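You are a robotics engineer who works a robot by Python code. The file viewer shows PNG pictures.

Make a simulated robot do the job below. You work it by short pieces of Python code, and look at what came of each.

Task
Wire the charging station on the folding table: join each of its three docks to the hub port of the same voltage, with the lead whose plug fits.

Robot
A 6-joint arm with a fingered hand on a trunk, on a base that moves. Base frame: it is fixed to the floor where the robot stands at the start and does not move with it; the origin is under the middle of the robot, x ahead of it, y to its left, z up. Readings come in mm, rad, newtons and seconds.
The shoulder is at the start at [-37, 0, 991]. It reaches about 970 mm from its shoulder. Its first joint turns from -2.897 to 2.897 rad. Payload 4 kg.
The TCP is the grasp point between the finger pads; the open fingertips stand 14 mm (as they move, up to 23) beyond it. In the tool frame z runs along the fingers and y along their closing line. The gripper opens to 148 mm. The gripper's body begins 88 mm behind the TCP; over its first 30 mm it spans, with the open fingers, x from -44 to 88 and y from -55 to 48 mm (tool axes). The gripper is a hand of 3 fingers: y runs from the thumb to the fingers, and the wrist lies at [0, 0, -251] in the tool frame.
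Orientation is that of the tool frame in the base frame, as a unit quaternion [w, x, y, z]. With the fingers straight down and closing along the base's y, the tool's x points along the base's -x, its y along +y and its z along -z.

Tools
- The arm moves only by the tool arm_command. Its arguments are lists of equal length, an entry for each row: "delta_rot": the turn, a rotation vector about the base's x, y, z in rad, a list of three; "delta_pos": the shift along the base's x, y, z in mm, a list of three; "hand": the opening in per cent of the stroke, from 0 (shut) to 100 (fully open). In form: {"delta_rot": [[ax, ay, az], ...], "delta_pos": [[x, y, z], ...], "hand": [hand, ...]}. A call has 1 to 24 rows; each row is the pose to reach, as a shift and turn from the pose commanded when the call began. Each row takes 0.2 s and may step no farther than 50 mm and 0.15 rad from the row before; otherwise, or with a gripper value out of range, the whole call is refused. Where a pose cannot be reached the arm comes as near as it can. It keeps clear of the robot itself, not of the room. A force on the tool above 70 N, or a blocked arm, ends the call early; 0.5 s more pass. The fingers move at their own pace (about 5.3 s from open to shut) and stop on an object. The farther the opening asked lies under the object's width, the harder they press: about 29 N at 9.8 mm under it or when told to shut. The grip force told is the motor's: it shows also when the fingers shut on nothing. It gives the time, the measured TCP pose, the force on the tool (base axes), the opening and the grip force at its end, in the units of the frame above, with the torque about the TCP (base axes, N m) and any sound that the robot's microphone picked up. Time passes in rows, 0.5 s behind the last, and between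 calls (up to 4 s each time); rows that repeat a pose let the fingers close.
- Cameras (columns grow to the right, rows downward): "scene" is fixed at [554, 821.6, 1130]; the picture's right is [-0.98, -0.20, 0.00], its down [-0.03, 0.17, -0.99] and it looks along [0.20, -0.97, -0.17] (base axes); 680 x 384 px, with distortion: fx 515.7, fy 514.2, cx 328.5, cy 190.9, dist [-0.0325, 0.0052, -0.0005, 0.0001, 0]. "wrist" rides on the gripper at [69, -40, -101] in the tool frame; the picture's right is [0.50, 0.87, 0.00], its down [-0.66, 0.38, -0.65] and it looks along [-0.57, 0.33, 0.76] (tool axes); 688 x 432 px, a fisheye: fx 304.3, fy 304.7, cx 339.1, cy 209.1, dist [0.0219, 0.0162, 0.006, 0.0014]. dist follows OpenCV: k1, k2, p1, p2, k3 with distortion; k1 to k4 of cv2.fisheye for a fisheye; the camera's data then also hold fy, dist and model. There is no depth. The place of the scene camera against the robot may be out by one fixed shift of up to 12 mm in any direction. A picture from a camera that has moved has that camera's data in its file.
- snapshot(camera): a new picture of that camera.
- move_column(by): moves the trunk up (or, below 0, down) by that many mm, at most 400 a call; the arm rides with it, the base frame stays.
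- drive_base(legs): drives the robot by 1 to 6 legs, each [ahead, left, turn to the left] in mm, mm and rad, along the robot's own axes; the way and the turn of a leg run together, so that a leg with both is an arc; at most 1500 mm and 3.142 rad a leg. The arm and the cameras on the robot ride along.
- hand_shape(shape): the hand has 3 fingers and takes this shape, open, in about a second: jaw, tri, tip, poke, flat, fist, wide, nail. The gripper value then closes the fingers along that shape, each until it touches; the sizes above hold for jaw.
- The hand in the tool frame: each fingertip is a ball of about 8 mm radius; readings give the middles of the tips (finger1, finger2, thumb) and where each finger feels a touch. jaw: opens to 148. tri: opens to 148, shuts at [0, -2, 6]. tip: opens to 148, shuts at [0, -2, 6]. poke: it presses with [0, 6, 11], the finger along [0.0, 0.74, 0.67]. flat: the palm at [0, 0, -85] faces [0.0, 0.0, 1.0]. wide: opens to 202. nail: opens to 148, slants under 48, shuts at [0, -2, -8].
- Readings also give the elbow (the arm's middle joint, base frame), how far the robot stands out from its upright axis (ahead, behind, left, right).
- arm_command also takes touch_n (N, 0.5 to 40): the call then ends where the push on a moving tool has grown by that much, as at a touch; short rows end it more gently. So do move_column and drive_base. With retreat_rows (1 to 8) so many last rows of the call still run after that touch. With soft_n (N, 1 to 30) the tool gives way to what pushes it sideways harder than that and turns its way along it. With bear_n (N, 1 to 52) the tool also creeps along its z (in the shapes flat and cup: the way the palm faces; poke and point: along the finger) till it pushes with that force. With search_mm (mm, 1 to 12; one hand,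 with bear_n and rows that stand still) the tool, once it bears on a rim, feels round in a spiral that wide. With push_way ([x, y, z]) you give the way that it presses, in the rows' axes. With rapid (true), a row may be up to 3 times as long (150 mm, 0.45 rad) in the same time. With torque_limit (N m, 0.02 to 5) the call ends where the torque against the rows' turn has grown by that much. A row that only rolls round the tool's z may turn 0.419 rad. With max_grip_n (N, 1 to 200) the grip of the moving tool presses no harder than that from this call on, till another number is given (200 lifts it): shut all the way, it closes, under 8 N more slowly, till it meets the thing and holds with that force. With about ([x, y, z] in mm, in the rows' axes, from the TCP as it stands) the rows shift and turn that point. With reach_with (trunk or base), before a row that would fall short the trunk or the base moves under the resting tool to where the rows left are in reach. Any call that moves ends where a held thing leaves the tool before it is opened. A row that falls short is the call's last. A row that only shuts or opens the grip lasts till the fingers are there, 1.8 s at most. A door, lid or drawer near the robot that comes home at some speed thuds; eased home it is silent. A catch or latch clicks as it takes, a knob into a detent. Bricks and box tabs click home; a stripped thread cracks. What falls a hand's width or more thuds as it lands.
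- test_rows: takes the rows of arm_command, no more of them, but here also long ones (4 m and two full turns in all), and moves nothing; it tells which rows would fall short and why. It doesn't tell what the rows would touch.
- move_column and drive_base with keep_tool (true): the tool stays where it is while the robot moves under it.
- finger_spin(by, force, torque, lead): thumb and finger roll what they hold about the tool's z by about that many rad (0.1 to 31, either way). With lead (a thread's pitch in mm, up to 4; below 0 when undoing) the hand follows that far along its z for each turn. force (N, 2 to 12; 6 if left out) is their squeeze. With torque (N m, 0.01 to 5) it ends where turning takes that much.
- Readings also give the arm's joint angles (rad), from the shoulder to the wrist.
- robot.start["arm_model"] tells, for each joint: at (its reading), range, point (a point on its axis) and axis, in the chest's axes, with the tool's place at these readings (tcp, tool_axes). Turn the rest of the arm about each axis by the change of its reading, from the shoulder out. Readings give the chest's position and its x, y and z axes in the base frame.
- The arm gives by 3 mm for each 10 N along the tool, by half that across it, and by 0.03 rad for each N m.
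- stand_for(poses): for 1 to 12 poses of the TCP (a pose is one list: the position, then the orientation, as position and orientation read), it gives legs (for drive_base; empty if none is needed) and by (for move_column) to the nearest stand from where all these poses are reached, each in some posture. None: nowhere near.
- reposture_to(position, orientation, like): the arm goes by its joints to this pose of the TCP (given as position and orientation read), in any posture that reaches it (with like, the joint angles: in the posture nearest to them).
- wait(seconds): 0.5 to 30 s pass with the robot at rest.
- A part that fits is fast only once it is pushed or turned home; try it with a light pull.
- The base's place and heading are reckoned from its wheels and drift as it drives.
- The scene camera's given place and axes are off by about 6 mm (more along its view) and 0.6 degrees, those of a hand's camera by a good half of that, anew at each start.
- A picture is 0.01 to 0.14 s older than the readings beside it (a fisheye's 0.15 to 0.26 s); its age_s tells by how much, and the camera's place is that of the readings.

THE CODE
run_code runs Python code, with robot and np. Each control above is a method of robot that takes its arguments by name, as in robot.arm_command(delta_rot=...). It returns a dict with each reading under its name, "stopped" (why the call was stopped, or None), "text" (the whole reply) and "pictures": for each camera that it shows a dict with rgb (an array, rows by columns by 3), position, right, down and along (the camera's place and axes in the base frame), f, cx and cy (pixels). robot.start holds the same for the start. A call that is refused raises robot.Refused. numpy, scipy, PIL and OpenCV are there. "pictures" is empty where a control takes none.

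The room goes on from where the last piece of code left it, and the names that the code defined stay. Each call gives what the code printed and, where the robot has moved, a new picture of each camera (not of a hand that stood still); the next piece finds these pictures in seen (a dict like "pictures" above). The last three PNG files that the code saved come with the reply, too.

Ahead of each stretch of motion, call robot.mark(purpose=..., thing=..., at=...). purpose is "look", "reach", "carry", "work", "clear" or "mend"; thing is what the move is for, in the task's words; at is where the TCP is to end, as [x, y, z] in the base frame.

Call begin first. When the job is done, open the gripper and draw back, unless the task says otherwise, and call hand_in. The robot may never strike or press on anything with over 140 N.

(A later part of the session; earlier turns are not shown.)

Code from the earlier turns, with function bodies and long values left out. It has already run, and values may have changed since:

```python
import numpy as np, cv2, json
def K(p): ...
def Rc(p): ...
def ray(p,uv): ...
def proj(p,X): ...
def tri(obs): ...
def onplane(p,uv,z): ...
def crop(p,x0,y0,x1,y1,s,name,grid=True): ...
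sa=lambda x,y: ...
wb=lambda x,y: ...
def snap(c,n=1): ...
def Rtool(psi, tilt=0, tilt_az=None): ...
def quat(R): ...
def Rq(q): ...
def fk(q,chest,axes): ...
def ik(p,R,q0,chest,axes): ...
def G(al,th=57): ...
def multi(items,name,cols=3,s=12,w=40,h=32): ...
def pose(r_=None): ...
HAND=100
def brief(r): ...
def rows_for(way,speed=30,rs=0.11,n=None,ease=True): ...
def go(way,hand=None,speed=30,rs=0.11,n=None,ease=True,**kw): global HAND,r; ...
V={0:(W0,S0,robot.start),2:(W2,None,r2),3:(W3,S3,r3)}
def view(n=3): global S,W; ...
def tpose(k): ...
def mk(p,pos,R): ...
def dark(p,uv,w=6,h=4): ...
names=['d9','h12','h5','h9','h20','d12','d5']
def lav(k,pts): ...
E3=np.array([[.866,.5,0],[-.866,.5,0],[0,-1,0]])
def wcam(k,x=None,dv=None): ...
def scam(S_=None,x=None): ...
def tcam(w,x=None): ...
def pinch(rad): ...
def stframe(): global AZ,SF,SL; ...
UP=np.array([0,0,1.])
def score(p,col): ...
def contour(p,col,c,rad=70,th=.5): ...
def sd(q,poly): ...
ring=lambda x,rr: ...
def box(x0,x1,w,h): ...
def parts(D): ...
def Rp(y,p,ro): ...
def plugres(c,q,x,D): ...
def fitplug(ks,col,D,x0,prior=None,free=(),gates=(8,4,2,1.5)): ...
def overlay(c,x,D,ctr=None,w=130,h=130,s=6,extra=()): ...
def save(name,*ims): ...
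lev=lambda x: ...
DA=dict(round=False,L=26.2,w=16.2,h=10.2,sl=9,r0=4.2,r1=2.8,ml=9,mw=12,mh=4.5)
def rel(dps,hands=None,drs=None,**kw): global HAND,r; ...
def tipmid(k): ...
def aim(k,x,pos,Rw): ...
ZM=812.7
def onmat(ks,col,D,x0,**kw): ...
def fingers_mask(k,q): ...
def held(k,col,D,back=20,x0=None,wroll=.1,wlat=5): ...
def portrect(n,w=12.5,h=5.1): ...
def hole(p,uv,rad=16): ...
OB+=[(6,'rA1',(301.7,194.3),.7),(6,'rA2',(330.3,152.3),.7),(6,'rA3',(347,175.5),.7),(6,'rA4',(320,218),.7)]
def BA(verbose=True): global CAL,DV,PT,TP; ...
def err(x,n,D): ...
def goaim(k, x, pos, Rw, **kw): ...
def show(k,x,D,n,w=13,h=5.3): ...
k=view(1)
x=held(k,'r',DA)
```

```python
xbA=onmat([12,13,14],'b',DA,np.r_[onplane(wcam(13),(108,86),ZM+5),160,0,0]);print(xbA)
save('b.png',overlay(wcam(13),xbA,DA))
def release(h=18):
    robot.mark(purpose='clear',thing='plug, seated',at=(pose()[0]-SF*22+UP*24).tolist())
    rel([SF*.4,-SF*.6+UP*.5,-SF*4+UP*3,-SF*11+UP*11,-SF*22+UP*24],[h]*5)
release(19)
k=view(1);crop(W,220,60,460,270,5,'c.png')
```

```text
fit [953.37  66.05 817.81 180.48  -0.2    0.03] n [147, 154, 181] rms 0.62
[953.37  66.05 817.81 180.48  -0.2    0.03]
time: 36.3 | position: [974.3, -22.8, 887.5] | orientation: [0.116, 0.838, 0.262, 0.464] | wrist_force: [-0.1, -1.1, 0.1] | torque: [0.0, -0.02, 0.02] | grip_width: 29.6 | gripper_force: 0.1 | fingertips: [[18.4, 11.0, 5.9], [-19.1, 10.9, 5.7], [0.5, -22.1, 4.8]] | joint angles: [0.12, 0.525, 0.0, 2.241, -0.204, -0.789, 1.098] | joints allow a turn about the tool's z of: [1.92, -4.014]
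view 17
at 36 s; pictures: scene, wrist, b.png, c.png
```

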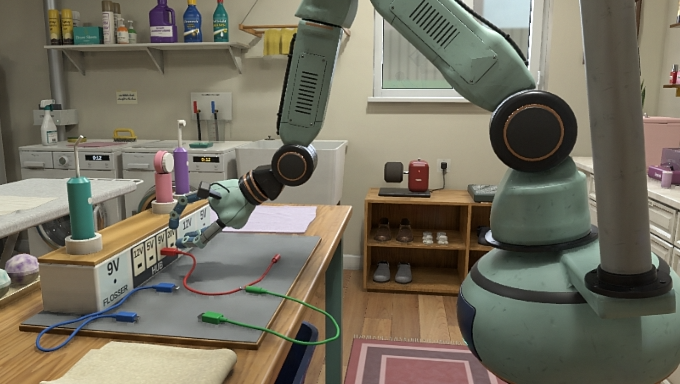

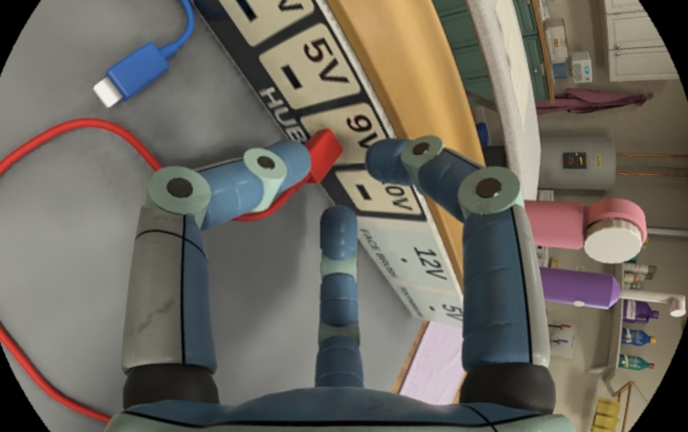

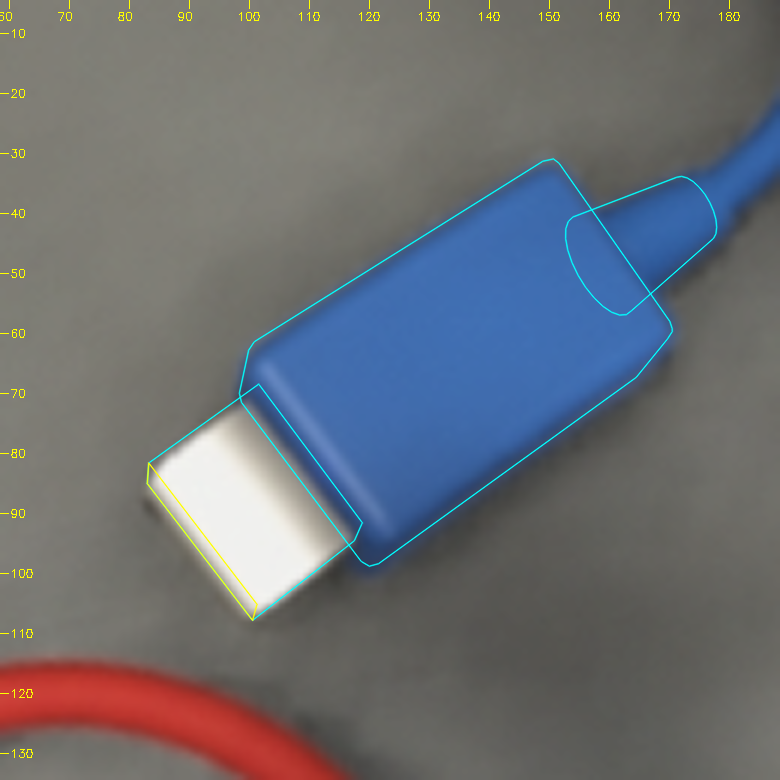

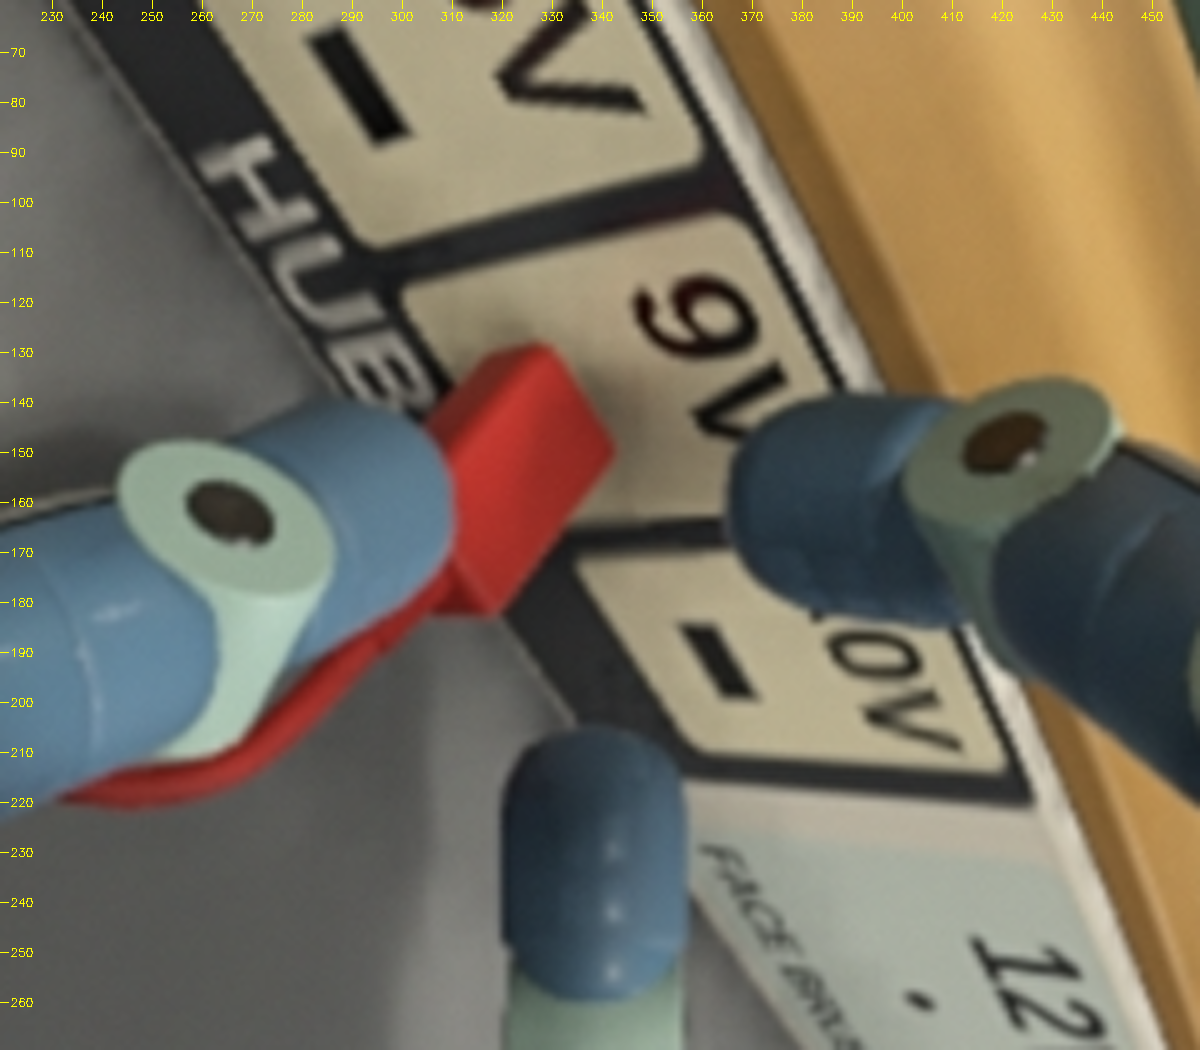

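```python
def addobs(k,ns):
    c=wcam(k)
    for n in ns:
        u=proj(c,PT[n]);h=hole(V[k][0],u,20 if n[0]=='h' else 10) if np.linalg.norm(PT[n]-c['position'])<200 or n[0]=='h' else dark(V[k][0],u,4,4)
        print(k,n,h-u);OB.append((k,n,h,.3))
addobs(17,['h5','h20','d12','d5']);addobs(13,['h5','d12'])
BA(False);print({n:PT[n] for n in names})
xbA=onmat([12,13,17],'b',DA,xbA)
def grasp_pose(x,back,rev=False,rad=18.5,th=57):
    al=(x[3]+(180 if rev else 0)+180)%360-180;Rg=G(al,th);t=x[:3]+Rp(x[3],0,0)@[-back,0,0];t[2]=ZM+8;return t-Rg@pinch(rad),Rg
tgt,Rg=grasp_pose(xbA,13,True);print(tgt)
robot.mark(purpose='reach',thing='blue lead, hub plug',at=tgt.tolist())
go([([965,35,880],Rg),(tgt+[0,0,22],Rg),(tgt+[0,0,2.5],Rg)],speed=15)
k=view(1);x=onmat([k],'b',DA,xbA);save('a.png',overlay(wcam(k),x,DA))
def tipsin(k,x):
    p,R=tipmid(k);ft=p+np.array(V[k][2]['fingertips'])@R.T;print('tips in plug frame',((ft-x[:3])@Rp(*x[3:])).round(1).tolist())
tipsin(k,x)
```

```text
17 h5 [1.13 1.29]
17 h20 [1.76 2.62]
17 d12 [1.72 2.9 ]
17 d5 [1.28 2.22]
13 h5 [0.87 0.25]
13 d12 [ 0.02 -1.56]
cal [-1.95  2.25  1.85] [-0.4   0.07  0.08] [-8.83 -5.76  1.17] [-0.52  0.75  0.38] rms 0.75 AZ 2.50
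{'d9': array([1010.53,  137.18,  853.15]), 'h12': array([1013.83,   60.79,  853.15]), 'h5': array([1015.69,   19.21,  853.16]), 'h9': array([1017.52,  -22.36,  853.15]), 'h20': array([1019.29,  -63.95,  853.17]), 'd12': array([1022.62, -139.45,  853.16]), 'd5': array([1026.42, -227.01,  853.18])}
fit [953.21  66.26 817.77 180.52   0.17   0.44] n [160, 175, 145] rms 0.61
[966.22  66.38 831.73]
time: 38.8 | position: [967.5, 67.6, 834.6] | orientation: [0.12, 0.848, 0.233, 0.461] | wrist_force: [1.1, -0.6, 0.6] | torque: [-0.02, 0.01, 0.03] | grip_width: 29.6 | gripper_force: 0.1 | fingertips: [[18.4, 11.0, 5.9], [-19.2, 12.5, 6.1], [0.5, -22.1, 4.8]] | joint angles: [-0.138, 0.672, 0.0, 2.215, 0.166, -0.902, 1.005] | joints allow a turn about the tool's z of: [1.92, -4.014]
view 18
fit [955.96  64.36 817.8  183.51  11.93  -0.02] n [67] rms 2.92
tips in plug frame [[-20.9, -1.0, 36.3], [-8.7, 18.2, 6.3], [-9.2, -21.6, 7.0]]
at 39 s; pictures: scene, wrist, a.png
```

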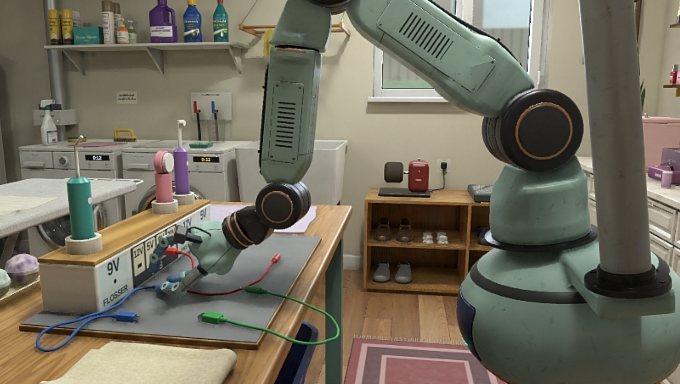

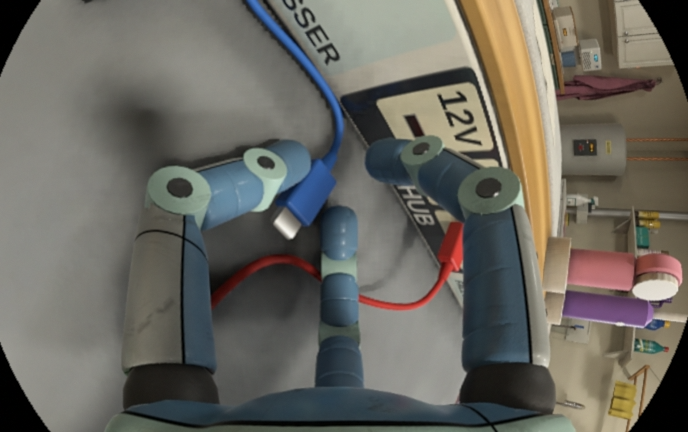

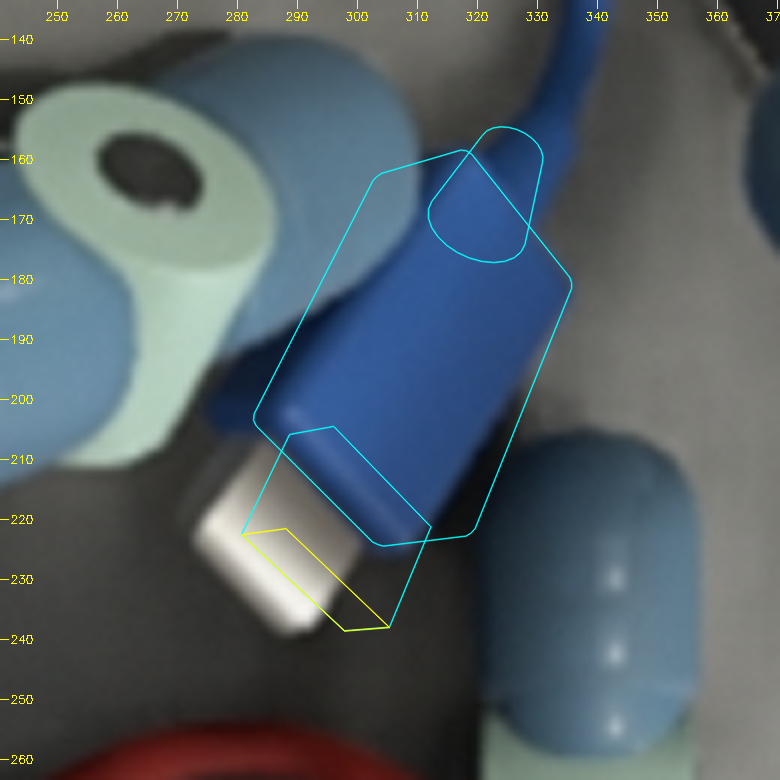

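```python
def score(p,col):
    a=p['rgb'].astype(float);R_,G_,B_=a[...,0],a[...,1],a[...,2];s=a.sum(2)+25
    if col=='r': return (R_-np.maximum(G_,B_))/s/0.36
    if col=='g': v=(G_-np.maximum(R_,B_))/s/0.22;core=v>.7
    else: v=((B_-R_)*.5+(B_-G_))/s/0.33;core=((B_-1.45*G_)>2)&(v>.6)
    core=cv2.morphologyEx(core.astype(np.uint8),cv2.MORPH_OPEN,np.ones((2,2),np.uint8))
    return v*cv2.dilate(core,cv2.getStructuringElement(cv2.MORPH_ELLIPSE,(5,5)))
x=onmat([k],'b',DA,xbA);save('a.png',overlay(wcam(k),x,DA));tipsin(k,x)
```

```text
fit [953.01  67.53 817.78 181.52   2.29  -0.03] n [81] rms 0.78
tips in plug frame [[-29.5, 1.3, 32.4], [-13.1, 21.1, 5.0], [-12.4, -18.7, 5.5]]
at 39 s; pictures: a.png
```

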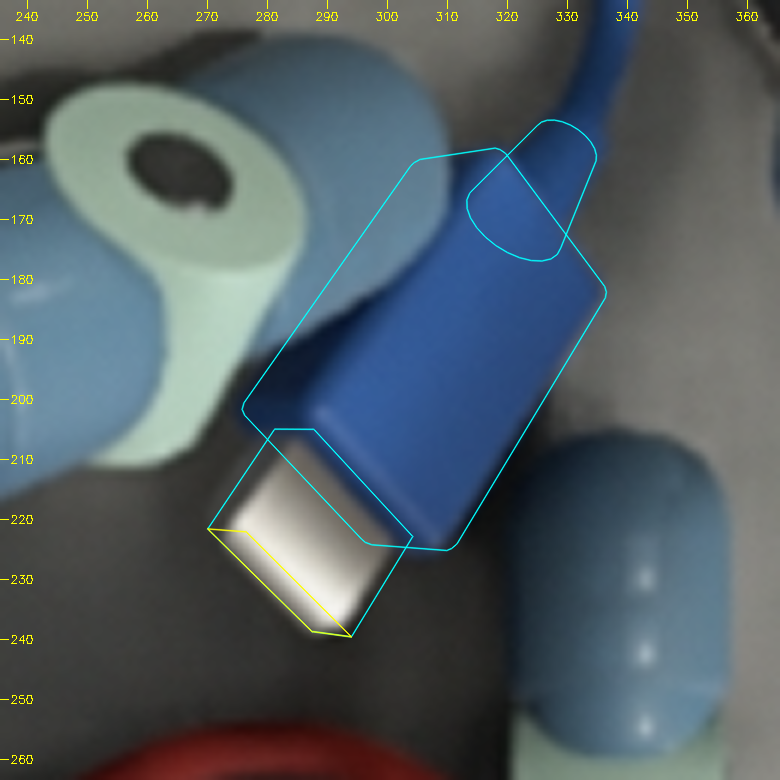

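```python
def close(dxy,dz,h=7,n=7,**kw):
    d=np.array([dxy[0],dxy[1],0.])
    return rel([d+[0,0,dz+2.3],d+[0,0,dz+.8]]+[d+[0,0,dz]]*n,[HAND]+[h]*(n+1),**kw)
close([0,1.1],-4.4)
k=view(1)
def hx0(k,back,rev):
    p,R=tipmid(k);lat=R@(E3[2]-E3[1]);yaw=np.degrees(np.arctan2(-lat[0],lat[1]))+(180 if rev else 0);m=(p+np.array(V[k][2]['fingertips'])@R.T)[1:].mean(0)
    return np.r_[m+Rp(yaw,0,0)@[back,0,-3],yaw,0,0],m,yaw
def held(k,col,D,back=20,rev=False,x0=None,wroll=.1,wlat=5):
    x1,m,yaw=hx0(k,back,rev)
    pr=lambda x:[(Rp(*x[3:6]).T@(m-x[:3]))[1]*wlat,x[5]*(10 if D['round'] else wroll),(x[3]-yaw)*.1,x[4]*.05]
    x,_=fitplug([k],col,D,x1 if x0 is None else x0,pr);tipsin(k,x);print('hand yaw %.1f'%yaw);return x
x=held(k,'b',DA,13,True);save('a.png',overlay(wcam(k),x,DA))
```

```text
time: 41.1 | position: [965.7, 68.8, 830.9] | orientation: [0.119, 0.848, 0.233, 0.461] | wrist_force: [0.5, -1.0, 1.2] | mean force: [-0.41, -0.31, 1.12] | torque: [0.01, -0.02, 0.02] | grip_width: 10.7 | gripper_force: 2.9 | fingertips: [[5.0, 3.2, 3.5], [-11.1, 12.9, 6.3], [0.8, -14.8, 6.7]] | touch: [-, [-9.0, 5.4, 5.6], [-2.9, -9.7, 8.1]] | joint angles: [-0.143, 0.684, 0.0, 2.213, 0.171, -0.913, 1.005] | joints allow a turn about the tool's z of: [1.92, -4.014]
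view 19
fit [955.59  62.26 818.22 198.8  -14.38   7.45] n [67] rms 0.71
tips in plug frame [[-20.8, 1.0, 10.3], [-11.1, 14.7, 1.5], [-17.9, -14.6, 0.3]]
hand yaw 180.8
at 41 s; pictures: scene, wrist, a.png
```

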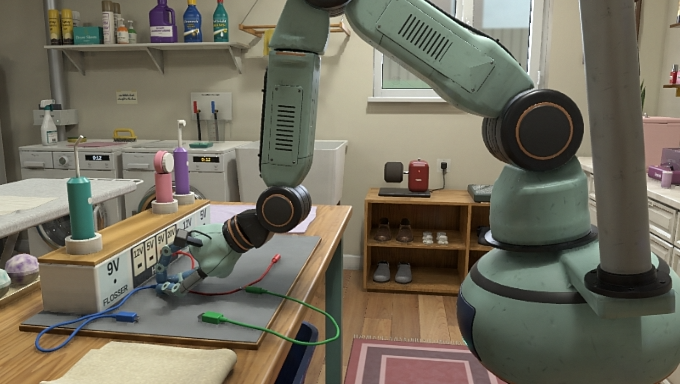

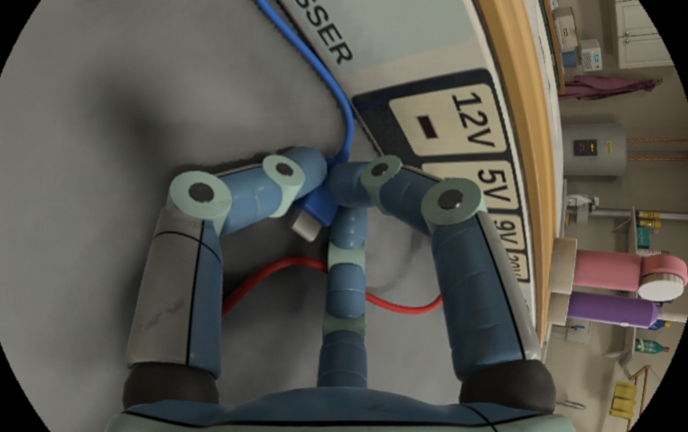

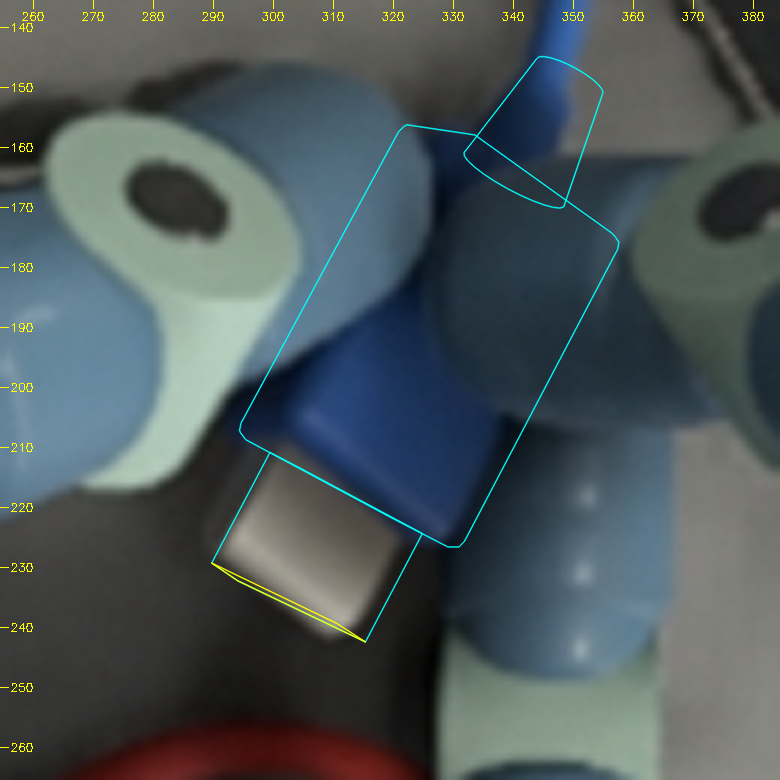

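```python
addobs(19,['h12'])
robot.mark(purpose='carry',thing='blue lead, hub plug: turn it on the mat',at=[905,112,832])
p,R=pose()
go([(p+[-4,2,10],G(3)),([908,110,841],G(72)),([905,112,831.5],G(75))],speed=6,rs=.09)
k=view(1);crop(W,220,90,460,290,5,'c.png')
```

```text
19 h12 [-2.26 -2.6 ]
time: 45.6 | position: [905.3, 112.9, 832.0] | orientation: [-0.184, 0.537, 0.693, 0.444] | wrist_force: [-0.5, -1.1, -0.1] | torque: [0.02, -0.01, 0.0] | grip_width: 9.2 | gripper_force: 0.3 | fingertips: [[8.8, 4.3, 5.4], [-12.5, 10.2, 7.5], [0.5, -15.2, 6.7]] | touch: [-, [-10.2, 5.5, 6.6], [-3.2, -9.9, 6.8]] | joint angles: [0.216, 0.773, 0.0, 1.88, -1.696, -1.045, 1.436] | joints allow a turn about the tool's z of: [1.571, -4.363]
view 20
at 46 s; pictures: scene, wrist, c.png
```

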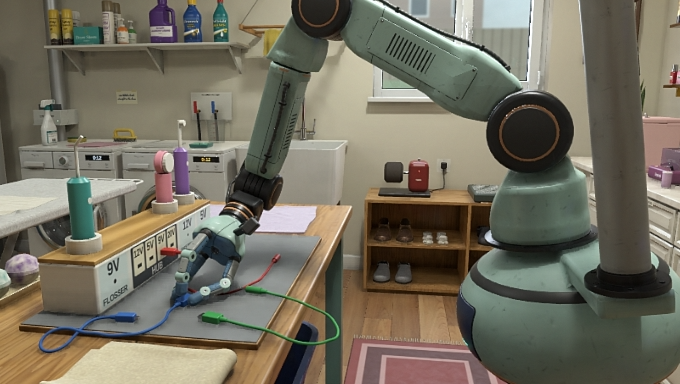

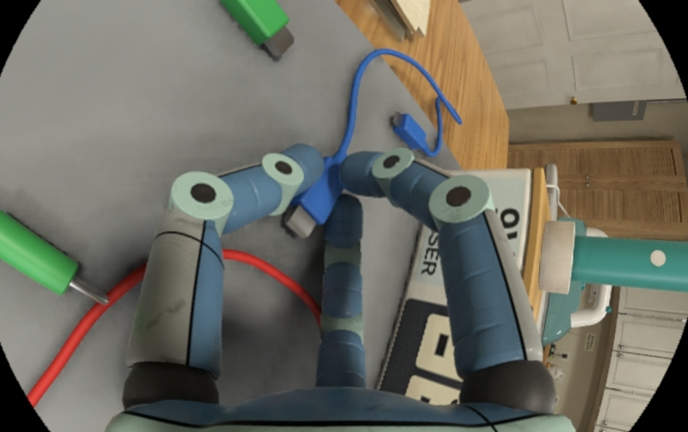

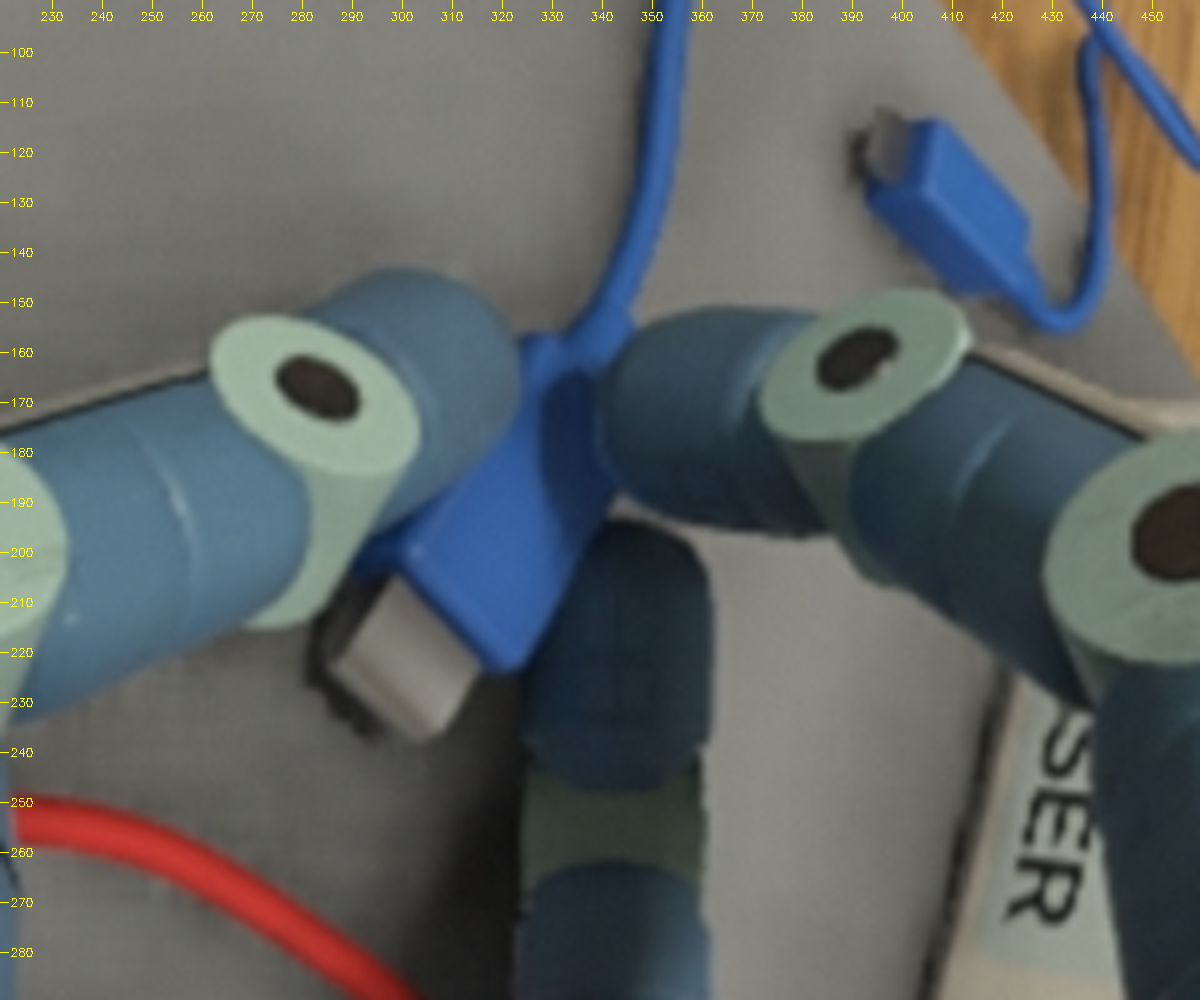

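```python
x=held(20,'b',DA,13,True)
xg=np.r_[x[:2],ZM+5.1,x[3],0,0]
tgt,Rg=grasp_pose(xg,20.5);print(tgt)
robot.mark(purpose='reach',thing='blue lead, hub plug',at=tgt.tolist())
rel([[0,0,.6],[0,0,2],[0,0,9],[0,0,20]],[19]*4)
go([([905,112,862],G(-15))],rs=.13,ease=False)
go([(tgt+[0,0,22],Rg)],rs=.13,ease=False)
k=view(1);x=onmat([k],'b',DA,xg);save('a.png',overlay(wcam(k),x,DA));tipsin(k,x)
```

```text
fit [905.13 100.93 824.9  258.94   6.28 -20.94] n [70] rms 0.62
tips in plug frame [[-19.8, -6.3, 13.3], [-13.7, 13.2, 4.8], [-14.5, -13.2, -6.0]]
hand yaw 254.6
[909.06 121.04 831.73]
time: 47.5 | position: [905.1, 112.3, 850.6] | orientation: [-0.182, 0.537, 0.694, 0.444] | wrist_force: [0.1, 0.4, 0.0] | torque: [0.02, 0.0, -0.02] | grip_width: 26.3 | gripper_force: 0.1 | fingertips: [[16.8, 9.4, 6.0], [-16.7, 10.0, 5.0], [-0.2, -22.2, 5.9]] | joint angles: [0.216, 0.724, 0.0, 1.901, -1.71, -1.049, 1.468] | joints allow a turn about the tool's z of: [1.396, -4.363]
time: 50.6 | position: [905.0, 111.5, 863.2] | orientation: [0.177, 0.872, 0.117, 0.44] | wrist_force: [0.1, -0.7, 0.0] | torque: [0.03, 0.01, 0.0] | grip_width: 27.3 | gripper_force: 0.0 | fingertips: [[19.3, 11.6, 5.8], [-18.8, 11.3, 5.8], [-0.2, -22.2, 5.9]] | joint angles: [-0.443, 0.592, 0.0, 2.307, 0.782, -0.965, 0.915] | joints allow a turn about the tool's z of: [2.094, -3.84]
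time: 53.4 | position: [907.1, 121.1, 853.1] | orientation: [0.435, 0.715, -0.512, 0.193] | wrist_force: [0.4, 0.1, -0.3] | torque: [0.0, 0.0, 0.0] | grip_width: 27.4 | gripper_force: 0.2 | fingertips: [[19.3, 11.6, 5.8], [-18.8, 11.3, 5.8], [-0.2, -22.2, 5.9]] | joint angles: [-0.497, 1.058, 0.0, 1.093, 2.4, -1.656, 0.471] | joints allow a turn about the tool's z of: [2.443, -3.491]
view 21
fit [905.1   97.74 817.8  262.44   0.01  -0.  ] n [10] rms 0.74
tips in plug frame [[-6.5, -2.3, 51.0], [-25.8, -20.0, 23.4], [-23.5, 18.3, 22.5]]
at 53 s; pictures: scene, wrist, a.png
```

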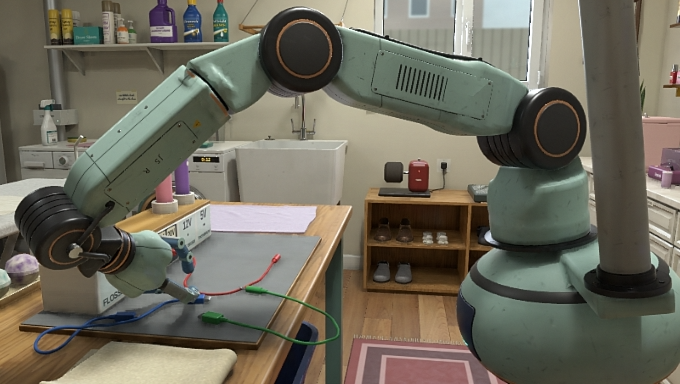

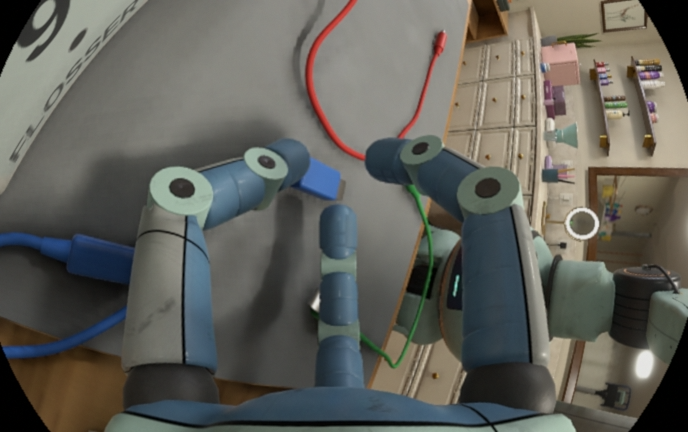

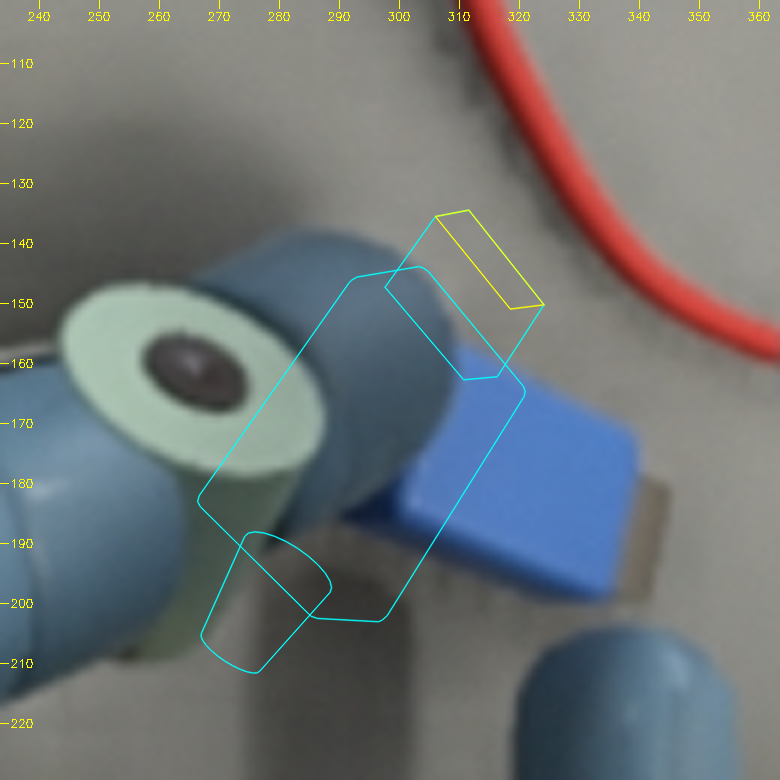

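```python
def topview(c,z=None,xr=(690,1100),yr=(-330,330),s=2):
    z=z or ZM+2
    X,Y=np.meshgrid(np.arange(xr[1],xr[0],-1/s),np.arange(yr[1],yr[0],-1/s),indexing='ij')
    uv=proj(c,np.stack([X,Y,X*0+z],-1)).astype(np.float32)
    a=cv2.remap(c['rgb'],uv[...,0],uv[...,1],cv2.INTER_CUBIC)
    for x in range((xr[0]//50+1)*50,xr[1],50):
        for y in range((yr[0]//50+1)*50,yr[1],50):
            cv2.circle(a,(int((yr[1]-y)*s),int((xr[1]-x)*s)),1,(255,255,0),-1)
            cv2.putText(a,str(y),(int((yr[1]-y)*s)-12,12),0,.4,(255,255,0))
        cv2.putText(a,str(x),(0,int((xr[1]-x)*s)+4),0,.4,(255,255,0))
    return a
xbA=onmat([21],'b',DA,np.r_[onplane(wcam(21),(334,187),ZM+5),190,0,0])
save('a.png',topview(wcam(2)));save('b.png',topview(scam(S)));save('c.png',topview(wcam(20),yr=(0,330)),overlay(wcam(21),xbA,DA,s=5))
```

```text
fit [880.44 101.57 817.76 194.4    0.13   0.05] n [93] rms 0.56
at 53 s; pictures: a.png, b.png, c.png
```

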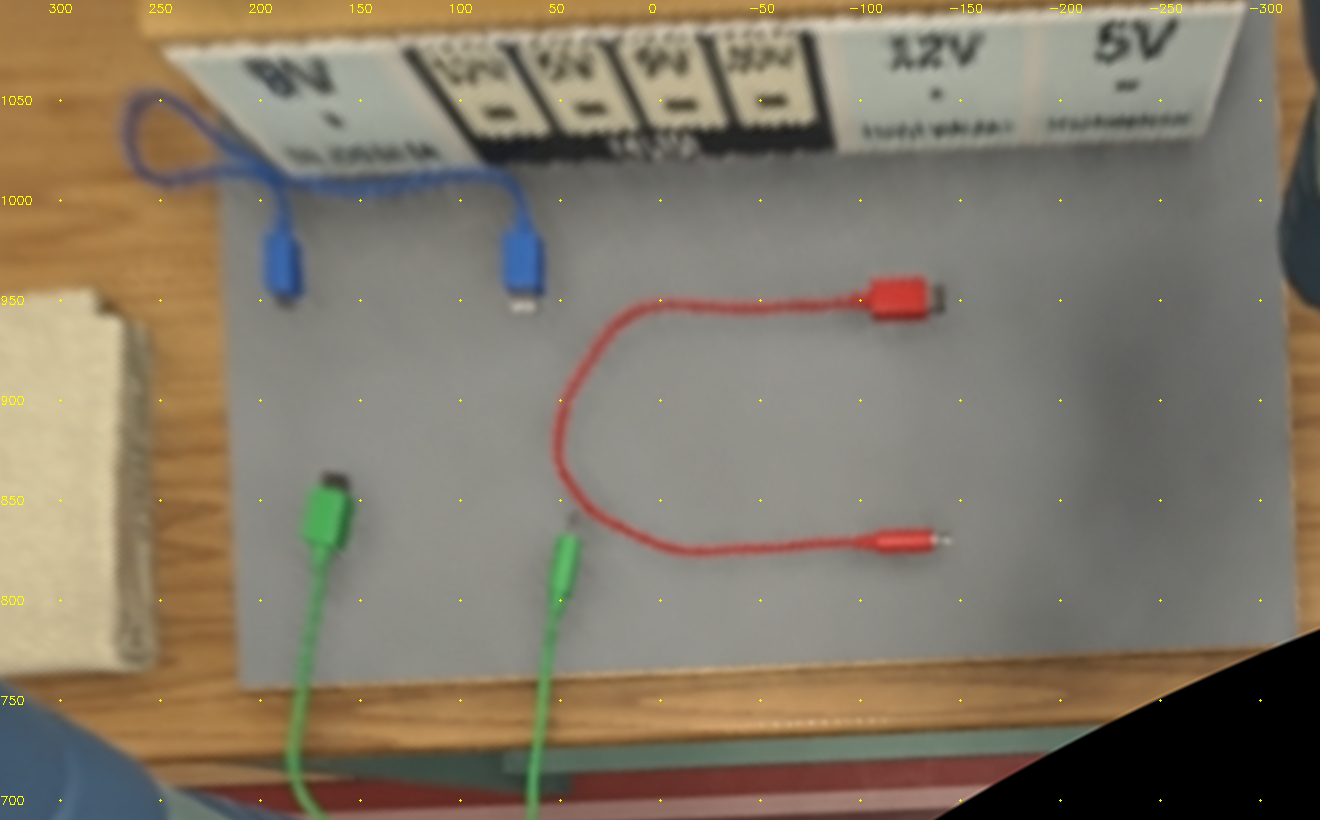

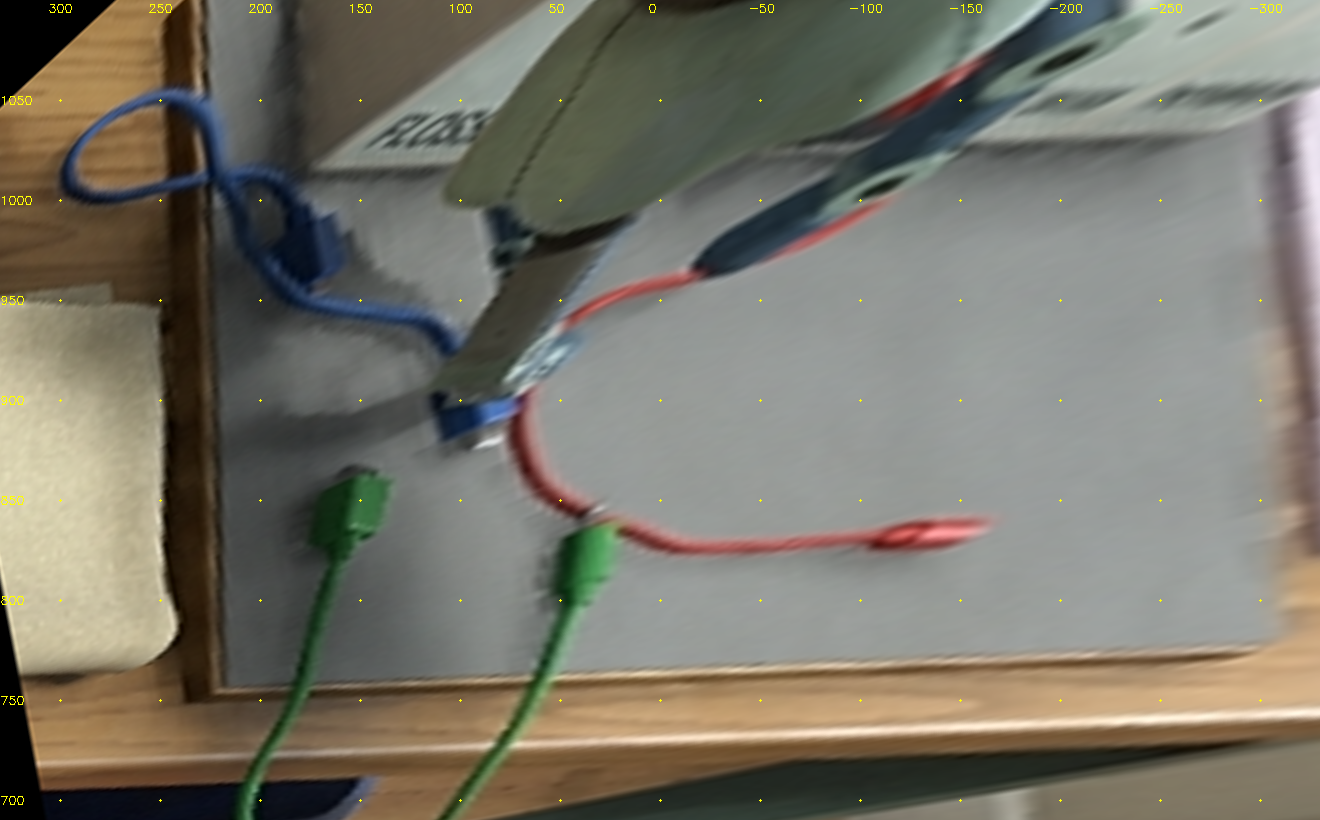

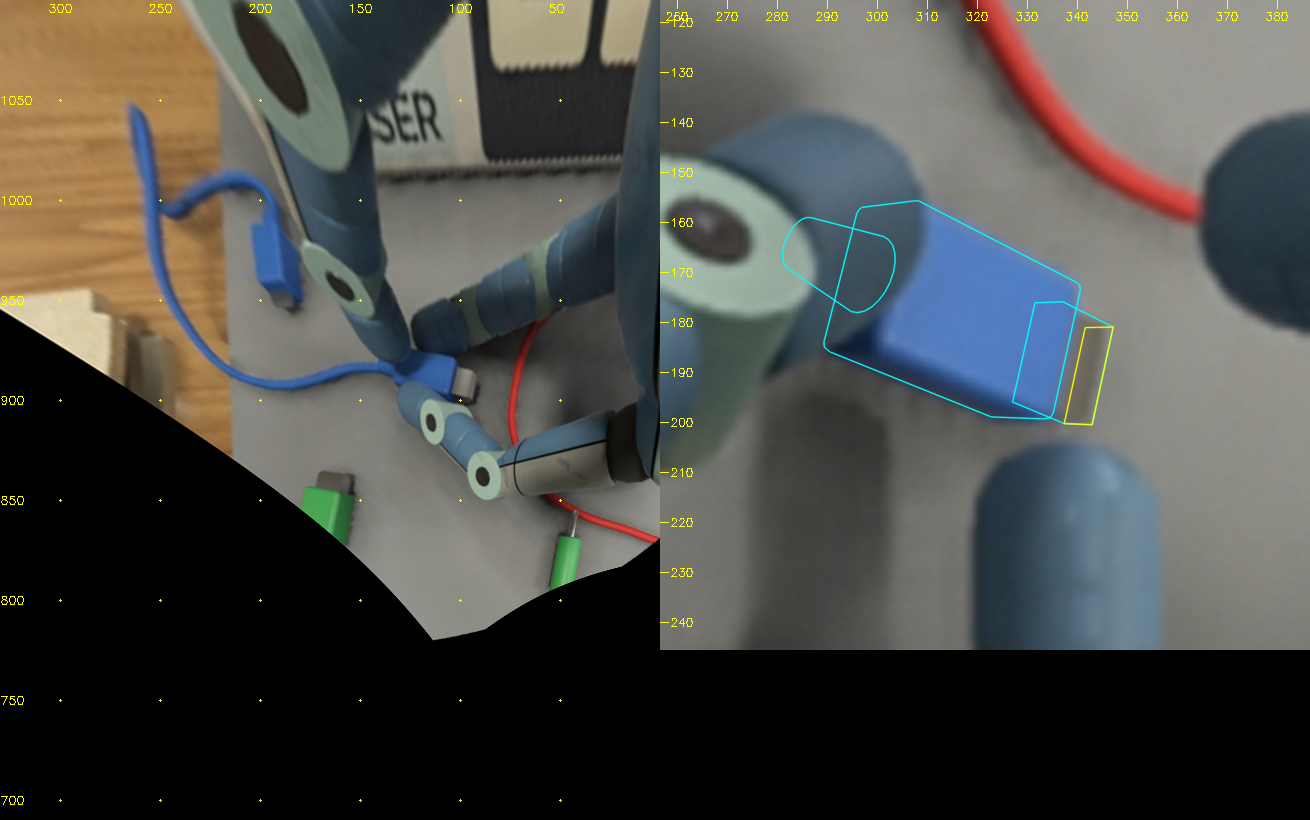

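```python
DC=dict(round=False,L=26.2,w=12.5,h=10.2,sl=9,r0=3.9,r1=2.6,ml=6.5,mw=8.3,mh=2.6)
xC,DC_=fitplug([20,21],'b',DC,np.array([955,186,817.8,190,0,0]),lambda x:[x[4]*2,x[5]*5,(x[2]-x[8]/2-ZM)*10],free=('L','w','h'))
save('b.png',overlay(wcam(20),xC,DC_,w=70,h=70,s=9),overlay(wcam(21),xC,DC_))
tgt,Rg=grasp_pose(xC,12,True);print(tgt)
robot.mark(purpose='reach',thing='blue lead, dock plug',at=tgt.tolist())
go([([925,160,865],G(-45)),(tgt+[0,0,20],Rg)],hand=16,rs=.125)
k=view(2);xC,DC_=fitplug([k],'b',DC_,xC,lambda x:[x[4]*2,x[5]*5,(x[2]-5.1-ZM)*10]);save('a.png',overlay(wcam(k),xC,DC_));tipsin(k,xC)
```

```text
fit [957.3  183.99 816.99 194.14  -0.24  -0.01  23.12  12.79   8.51] n [31, 184] rms 0.58
[968.94 186.92 831.73]
time: 57.6 | position: [970.7, 187.5, 852.3] | orientation: [0.067, 0.813, 0.331, 0.474] | wrist_force: [-1.3, 0.0, 0.2] | torque: [-0.01, 0.02, -0.01] | grip_width: 23.7 | gripper_force: 0.1 | fingertips: [[18.0, 9.8, 5.2], [-18.1, 9.9, 5.6], [-0.1, -20.3, 6.1]] | joint angles: [-0.309, 0.653, 0.0, 2.143, 0.129, -0.813, 0.958] | joints allow a turn about the tool's z of: [1.92, -3.84]
view 22
fit [957.21 183.58 817.8  196.39  -0.03   0.  ] n [48] rms 0.30
tips in plug frame [[-30.3, 0.5, 48.4], [-13.0, 18.1, 22.0], [-15.1, -17.0, 22.0]]
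at 58 s; pictures: scene, wrist, b.png, a.png
```

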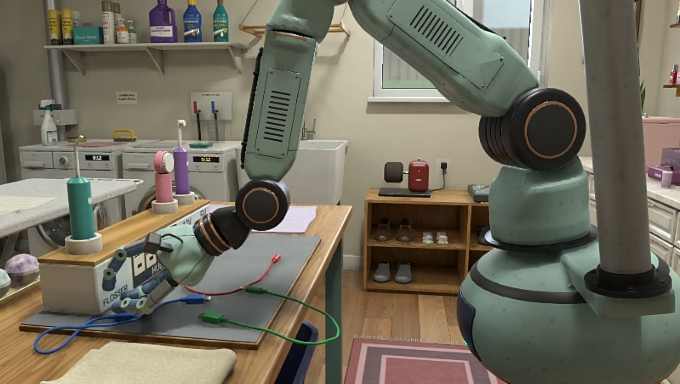

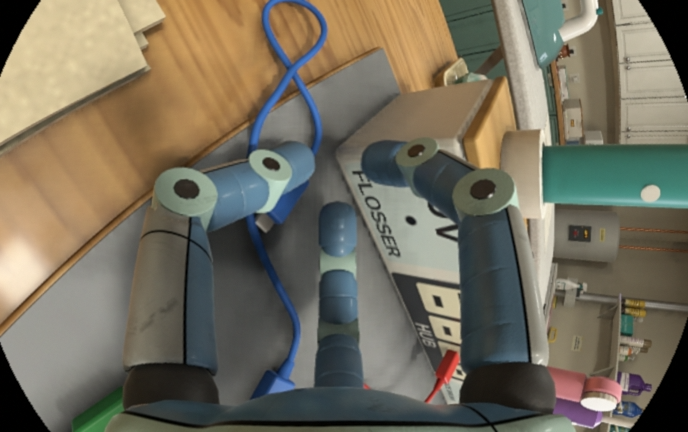

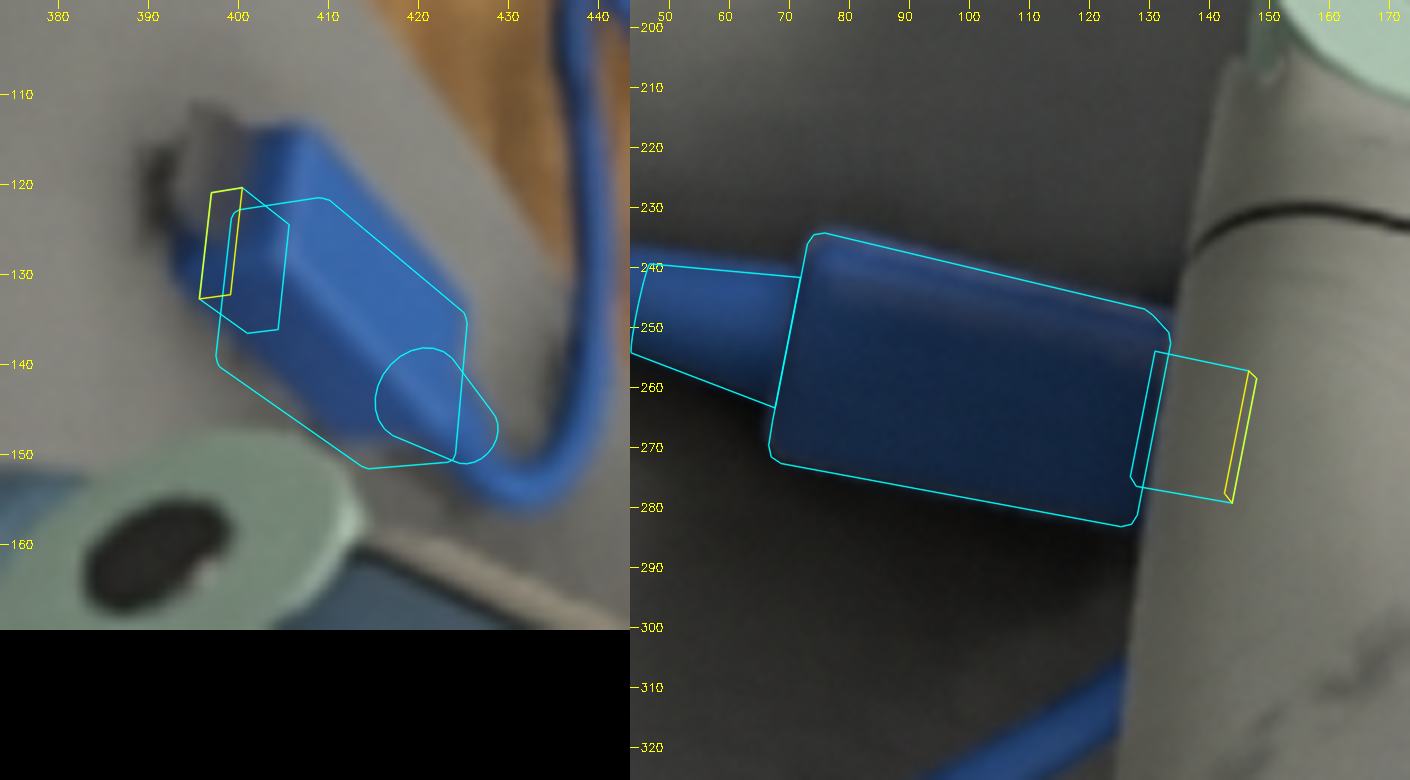

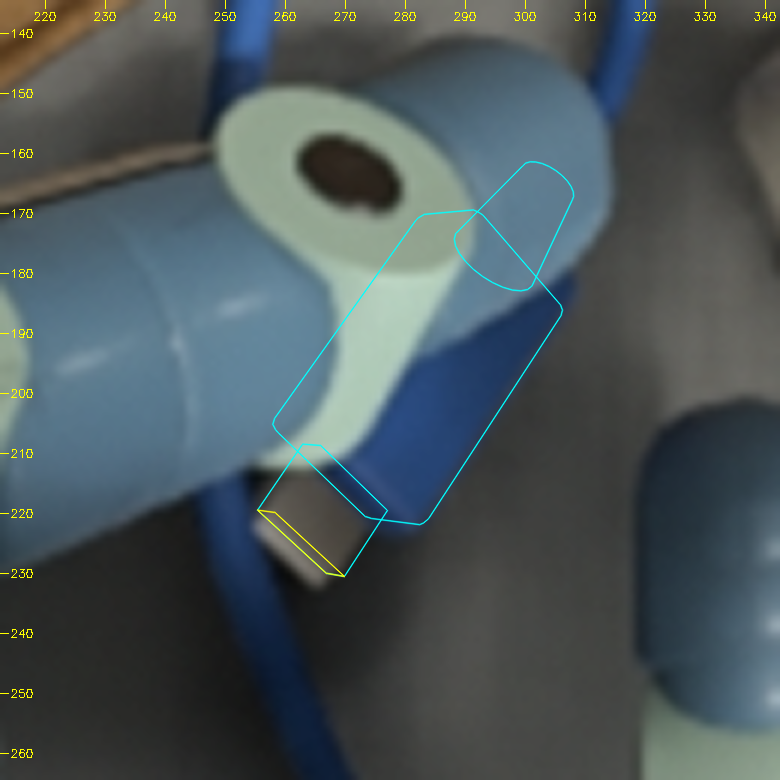

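```python
x20,D20=fitplug([20],'b',DC,np.array([953,187,817.8,194,0,0]),lambda x:[x[4]*.3,x[5]*.3,(x[2]-x[8]/2-ZM)*10],free=('L','w','h'))
xC=onmat([21,22],'b',DC,xC);tipsin(22,xC)
kw=dict(xr=(900,1070),yr=(130,300),s=4)
save('a.png',topview(wcam(22),**kw),topview(wcam(21),**kw));save('b.png',topview(scam(V[21][1]),**kw),overlay(wcam(20),x20,D20,w=70,h=70,s=9))
```

```text
fit [953.54 188.4  815.9  177.87  -8.29 -22.9   21.29  13.9    6.39] n [83] rms 0.90
fit [957.35 183.99 817.72 193.84   3.42   0.01] n [199, 50] rms 0.66
tips in plug frame [[-27.1, -0.5, 50.2], [-12.3, 17.8, 22.8], [-12.7, -17.3, 22.9]]
at 58 s; pictures: a.png, b.png
```

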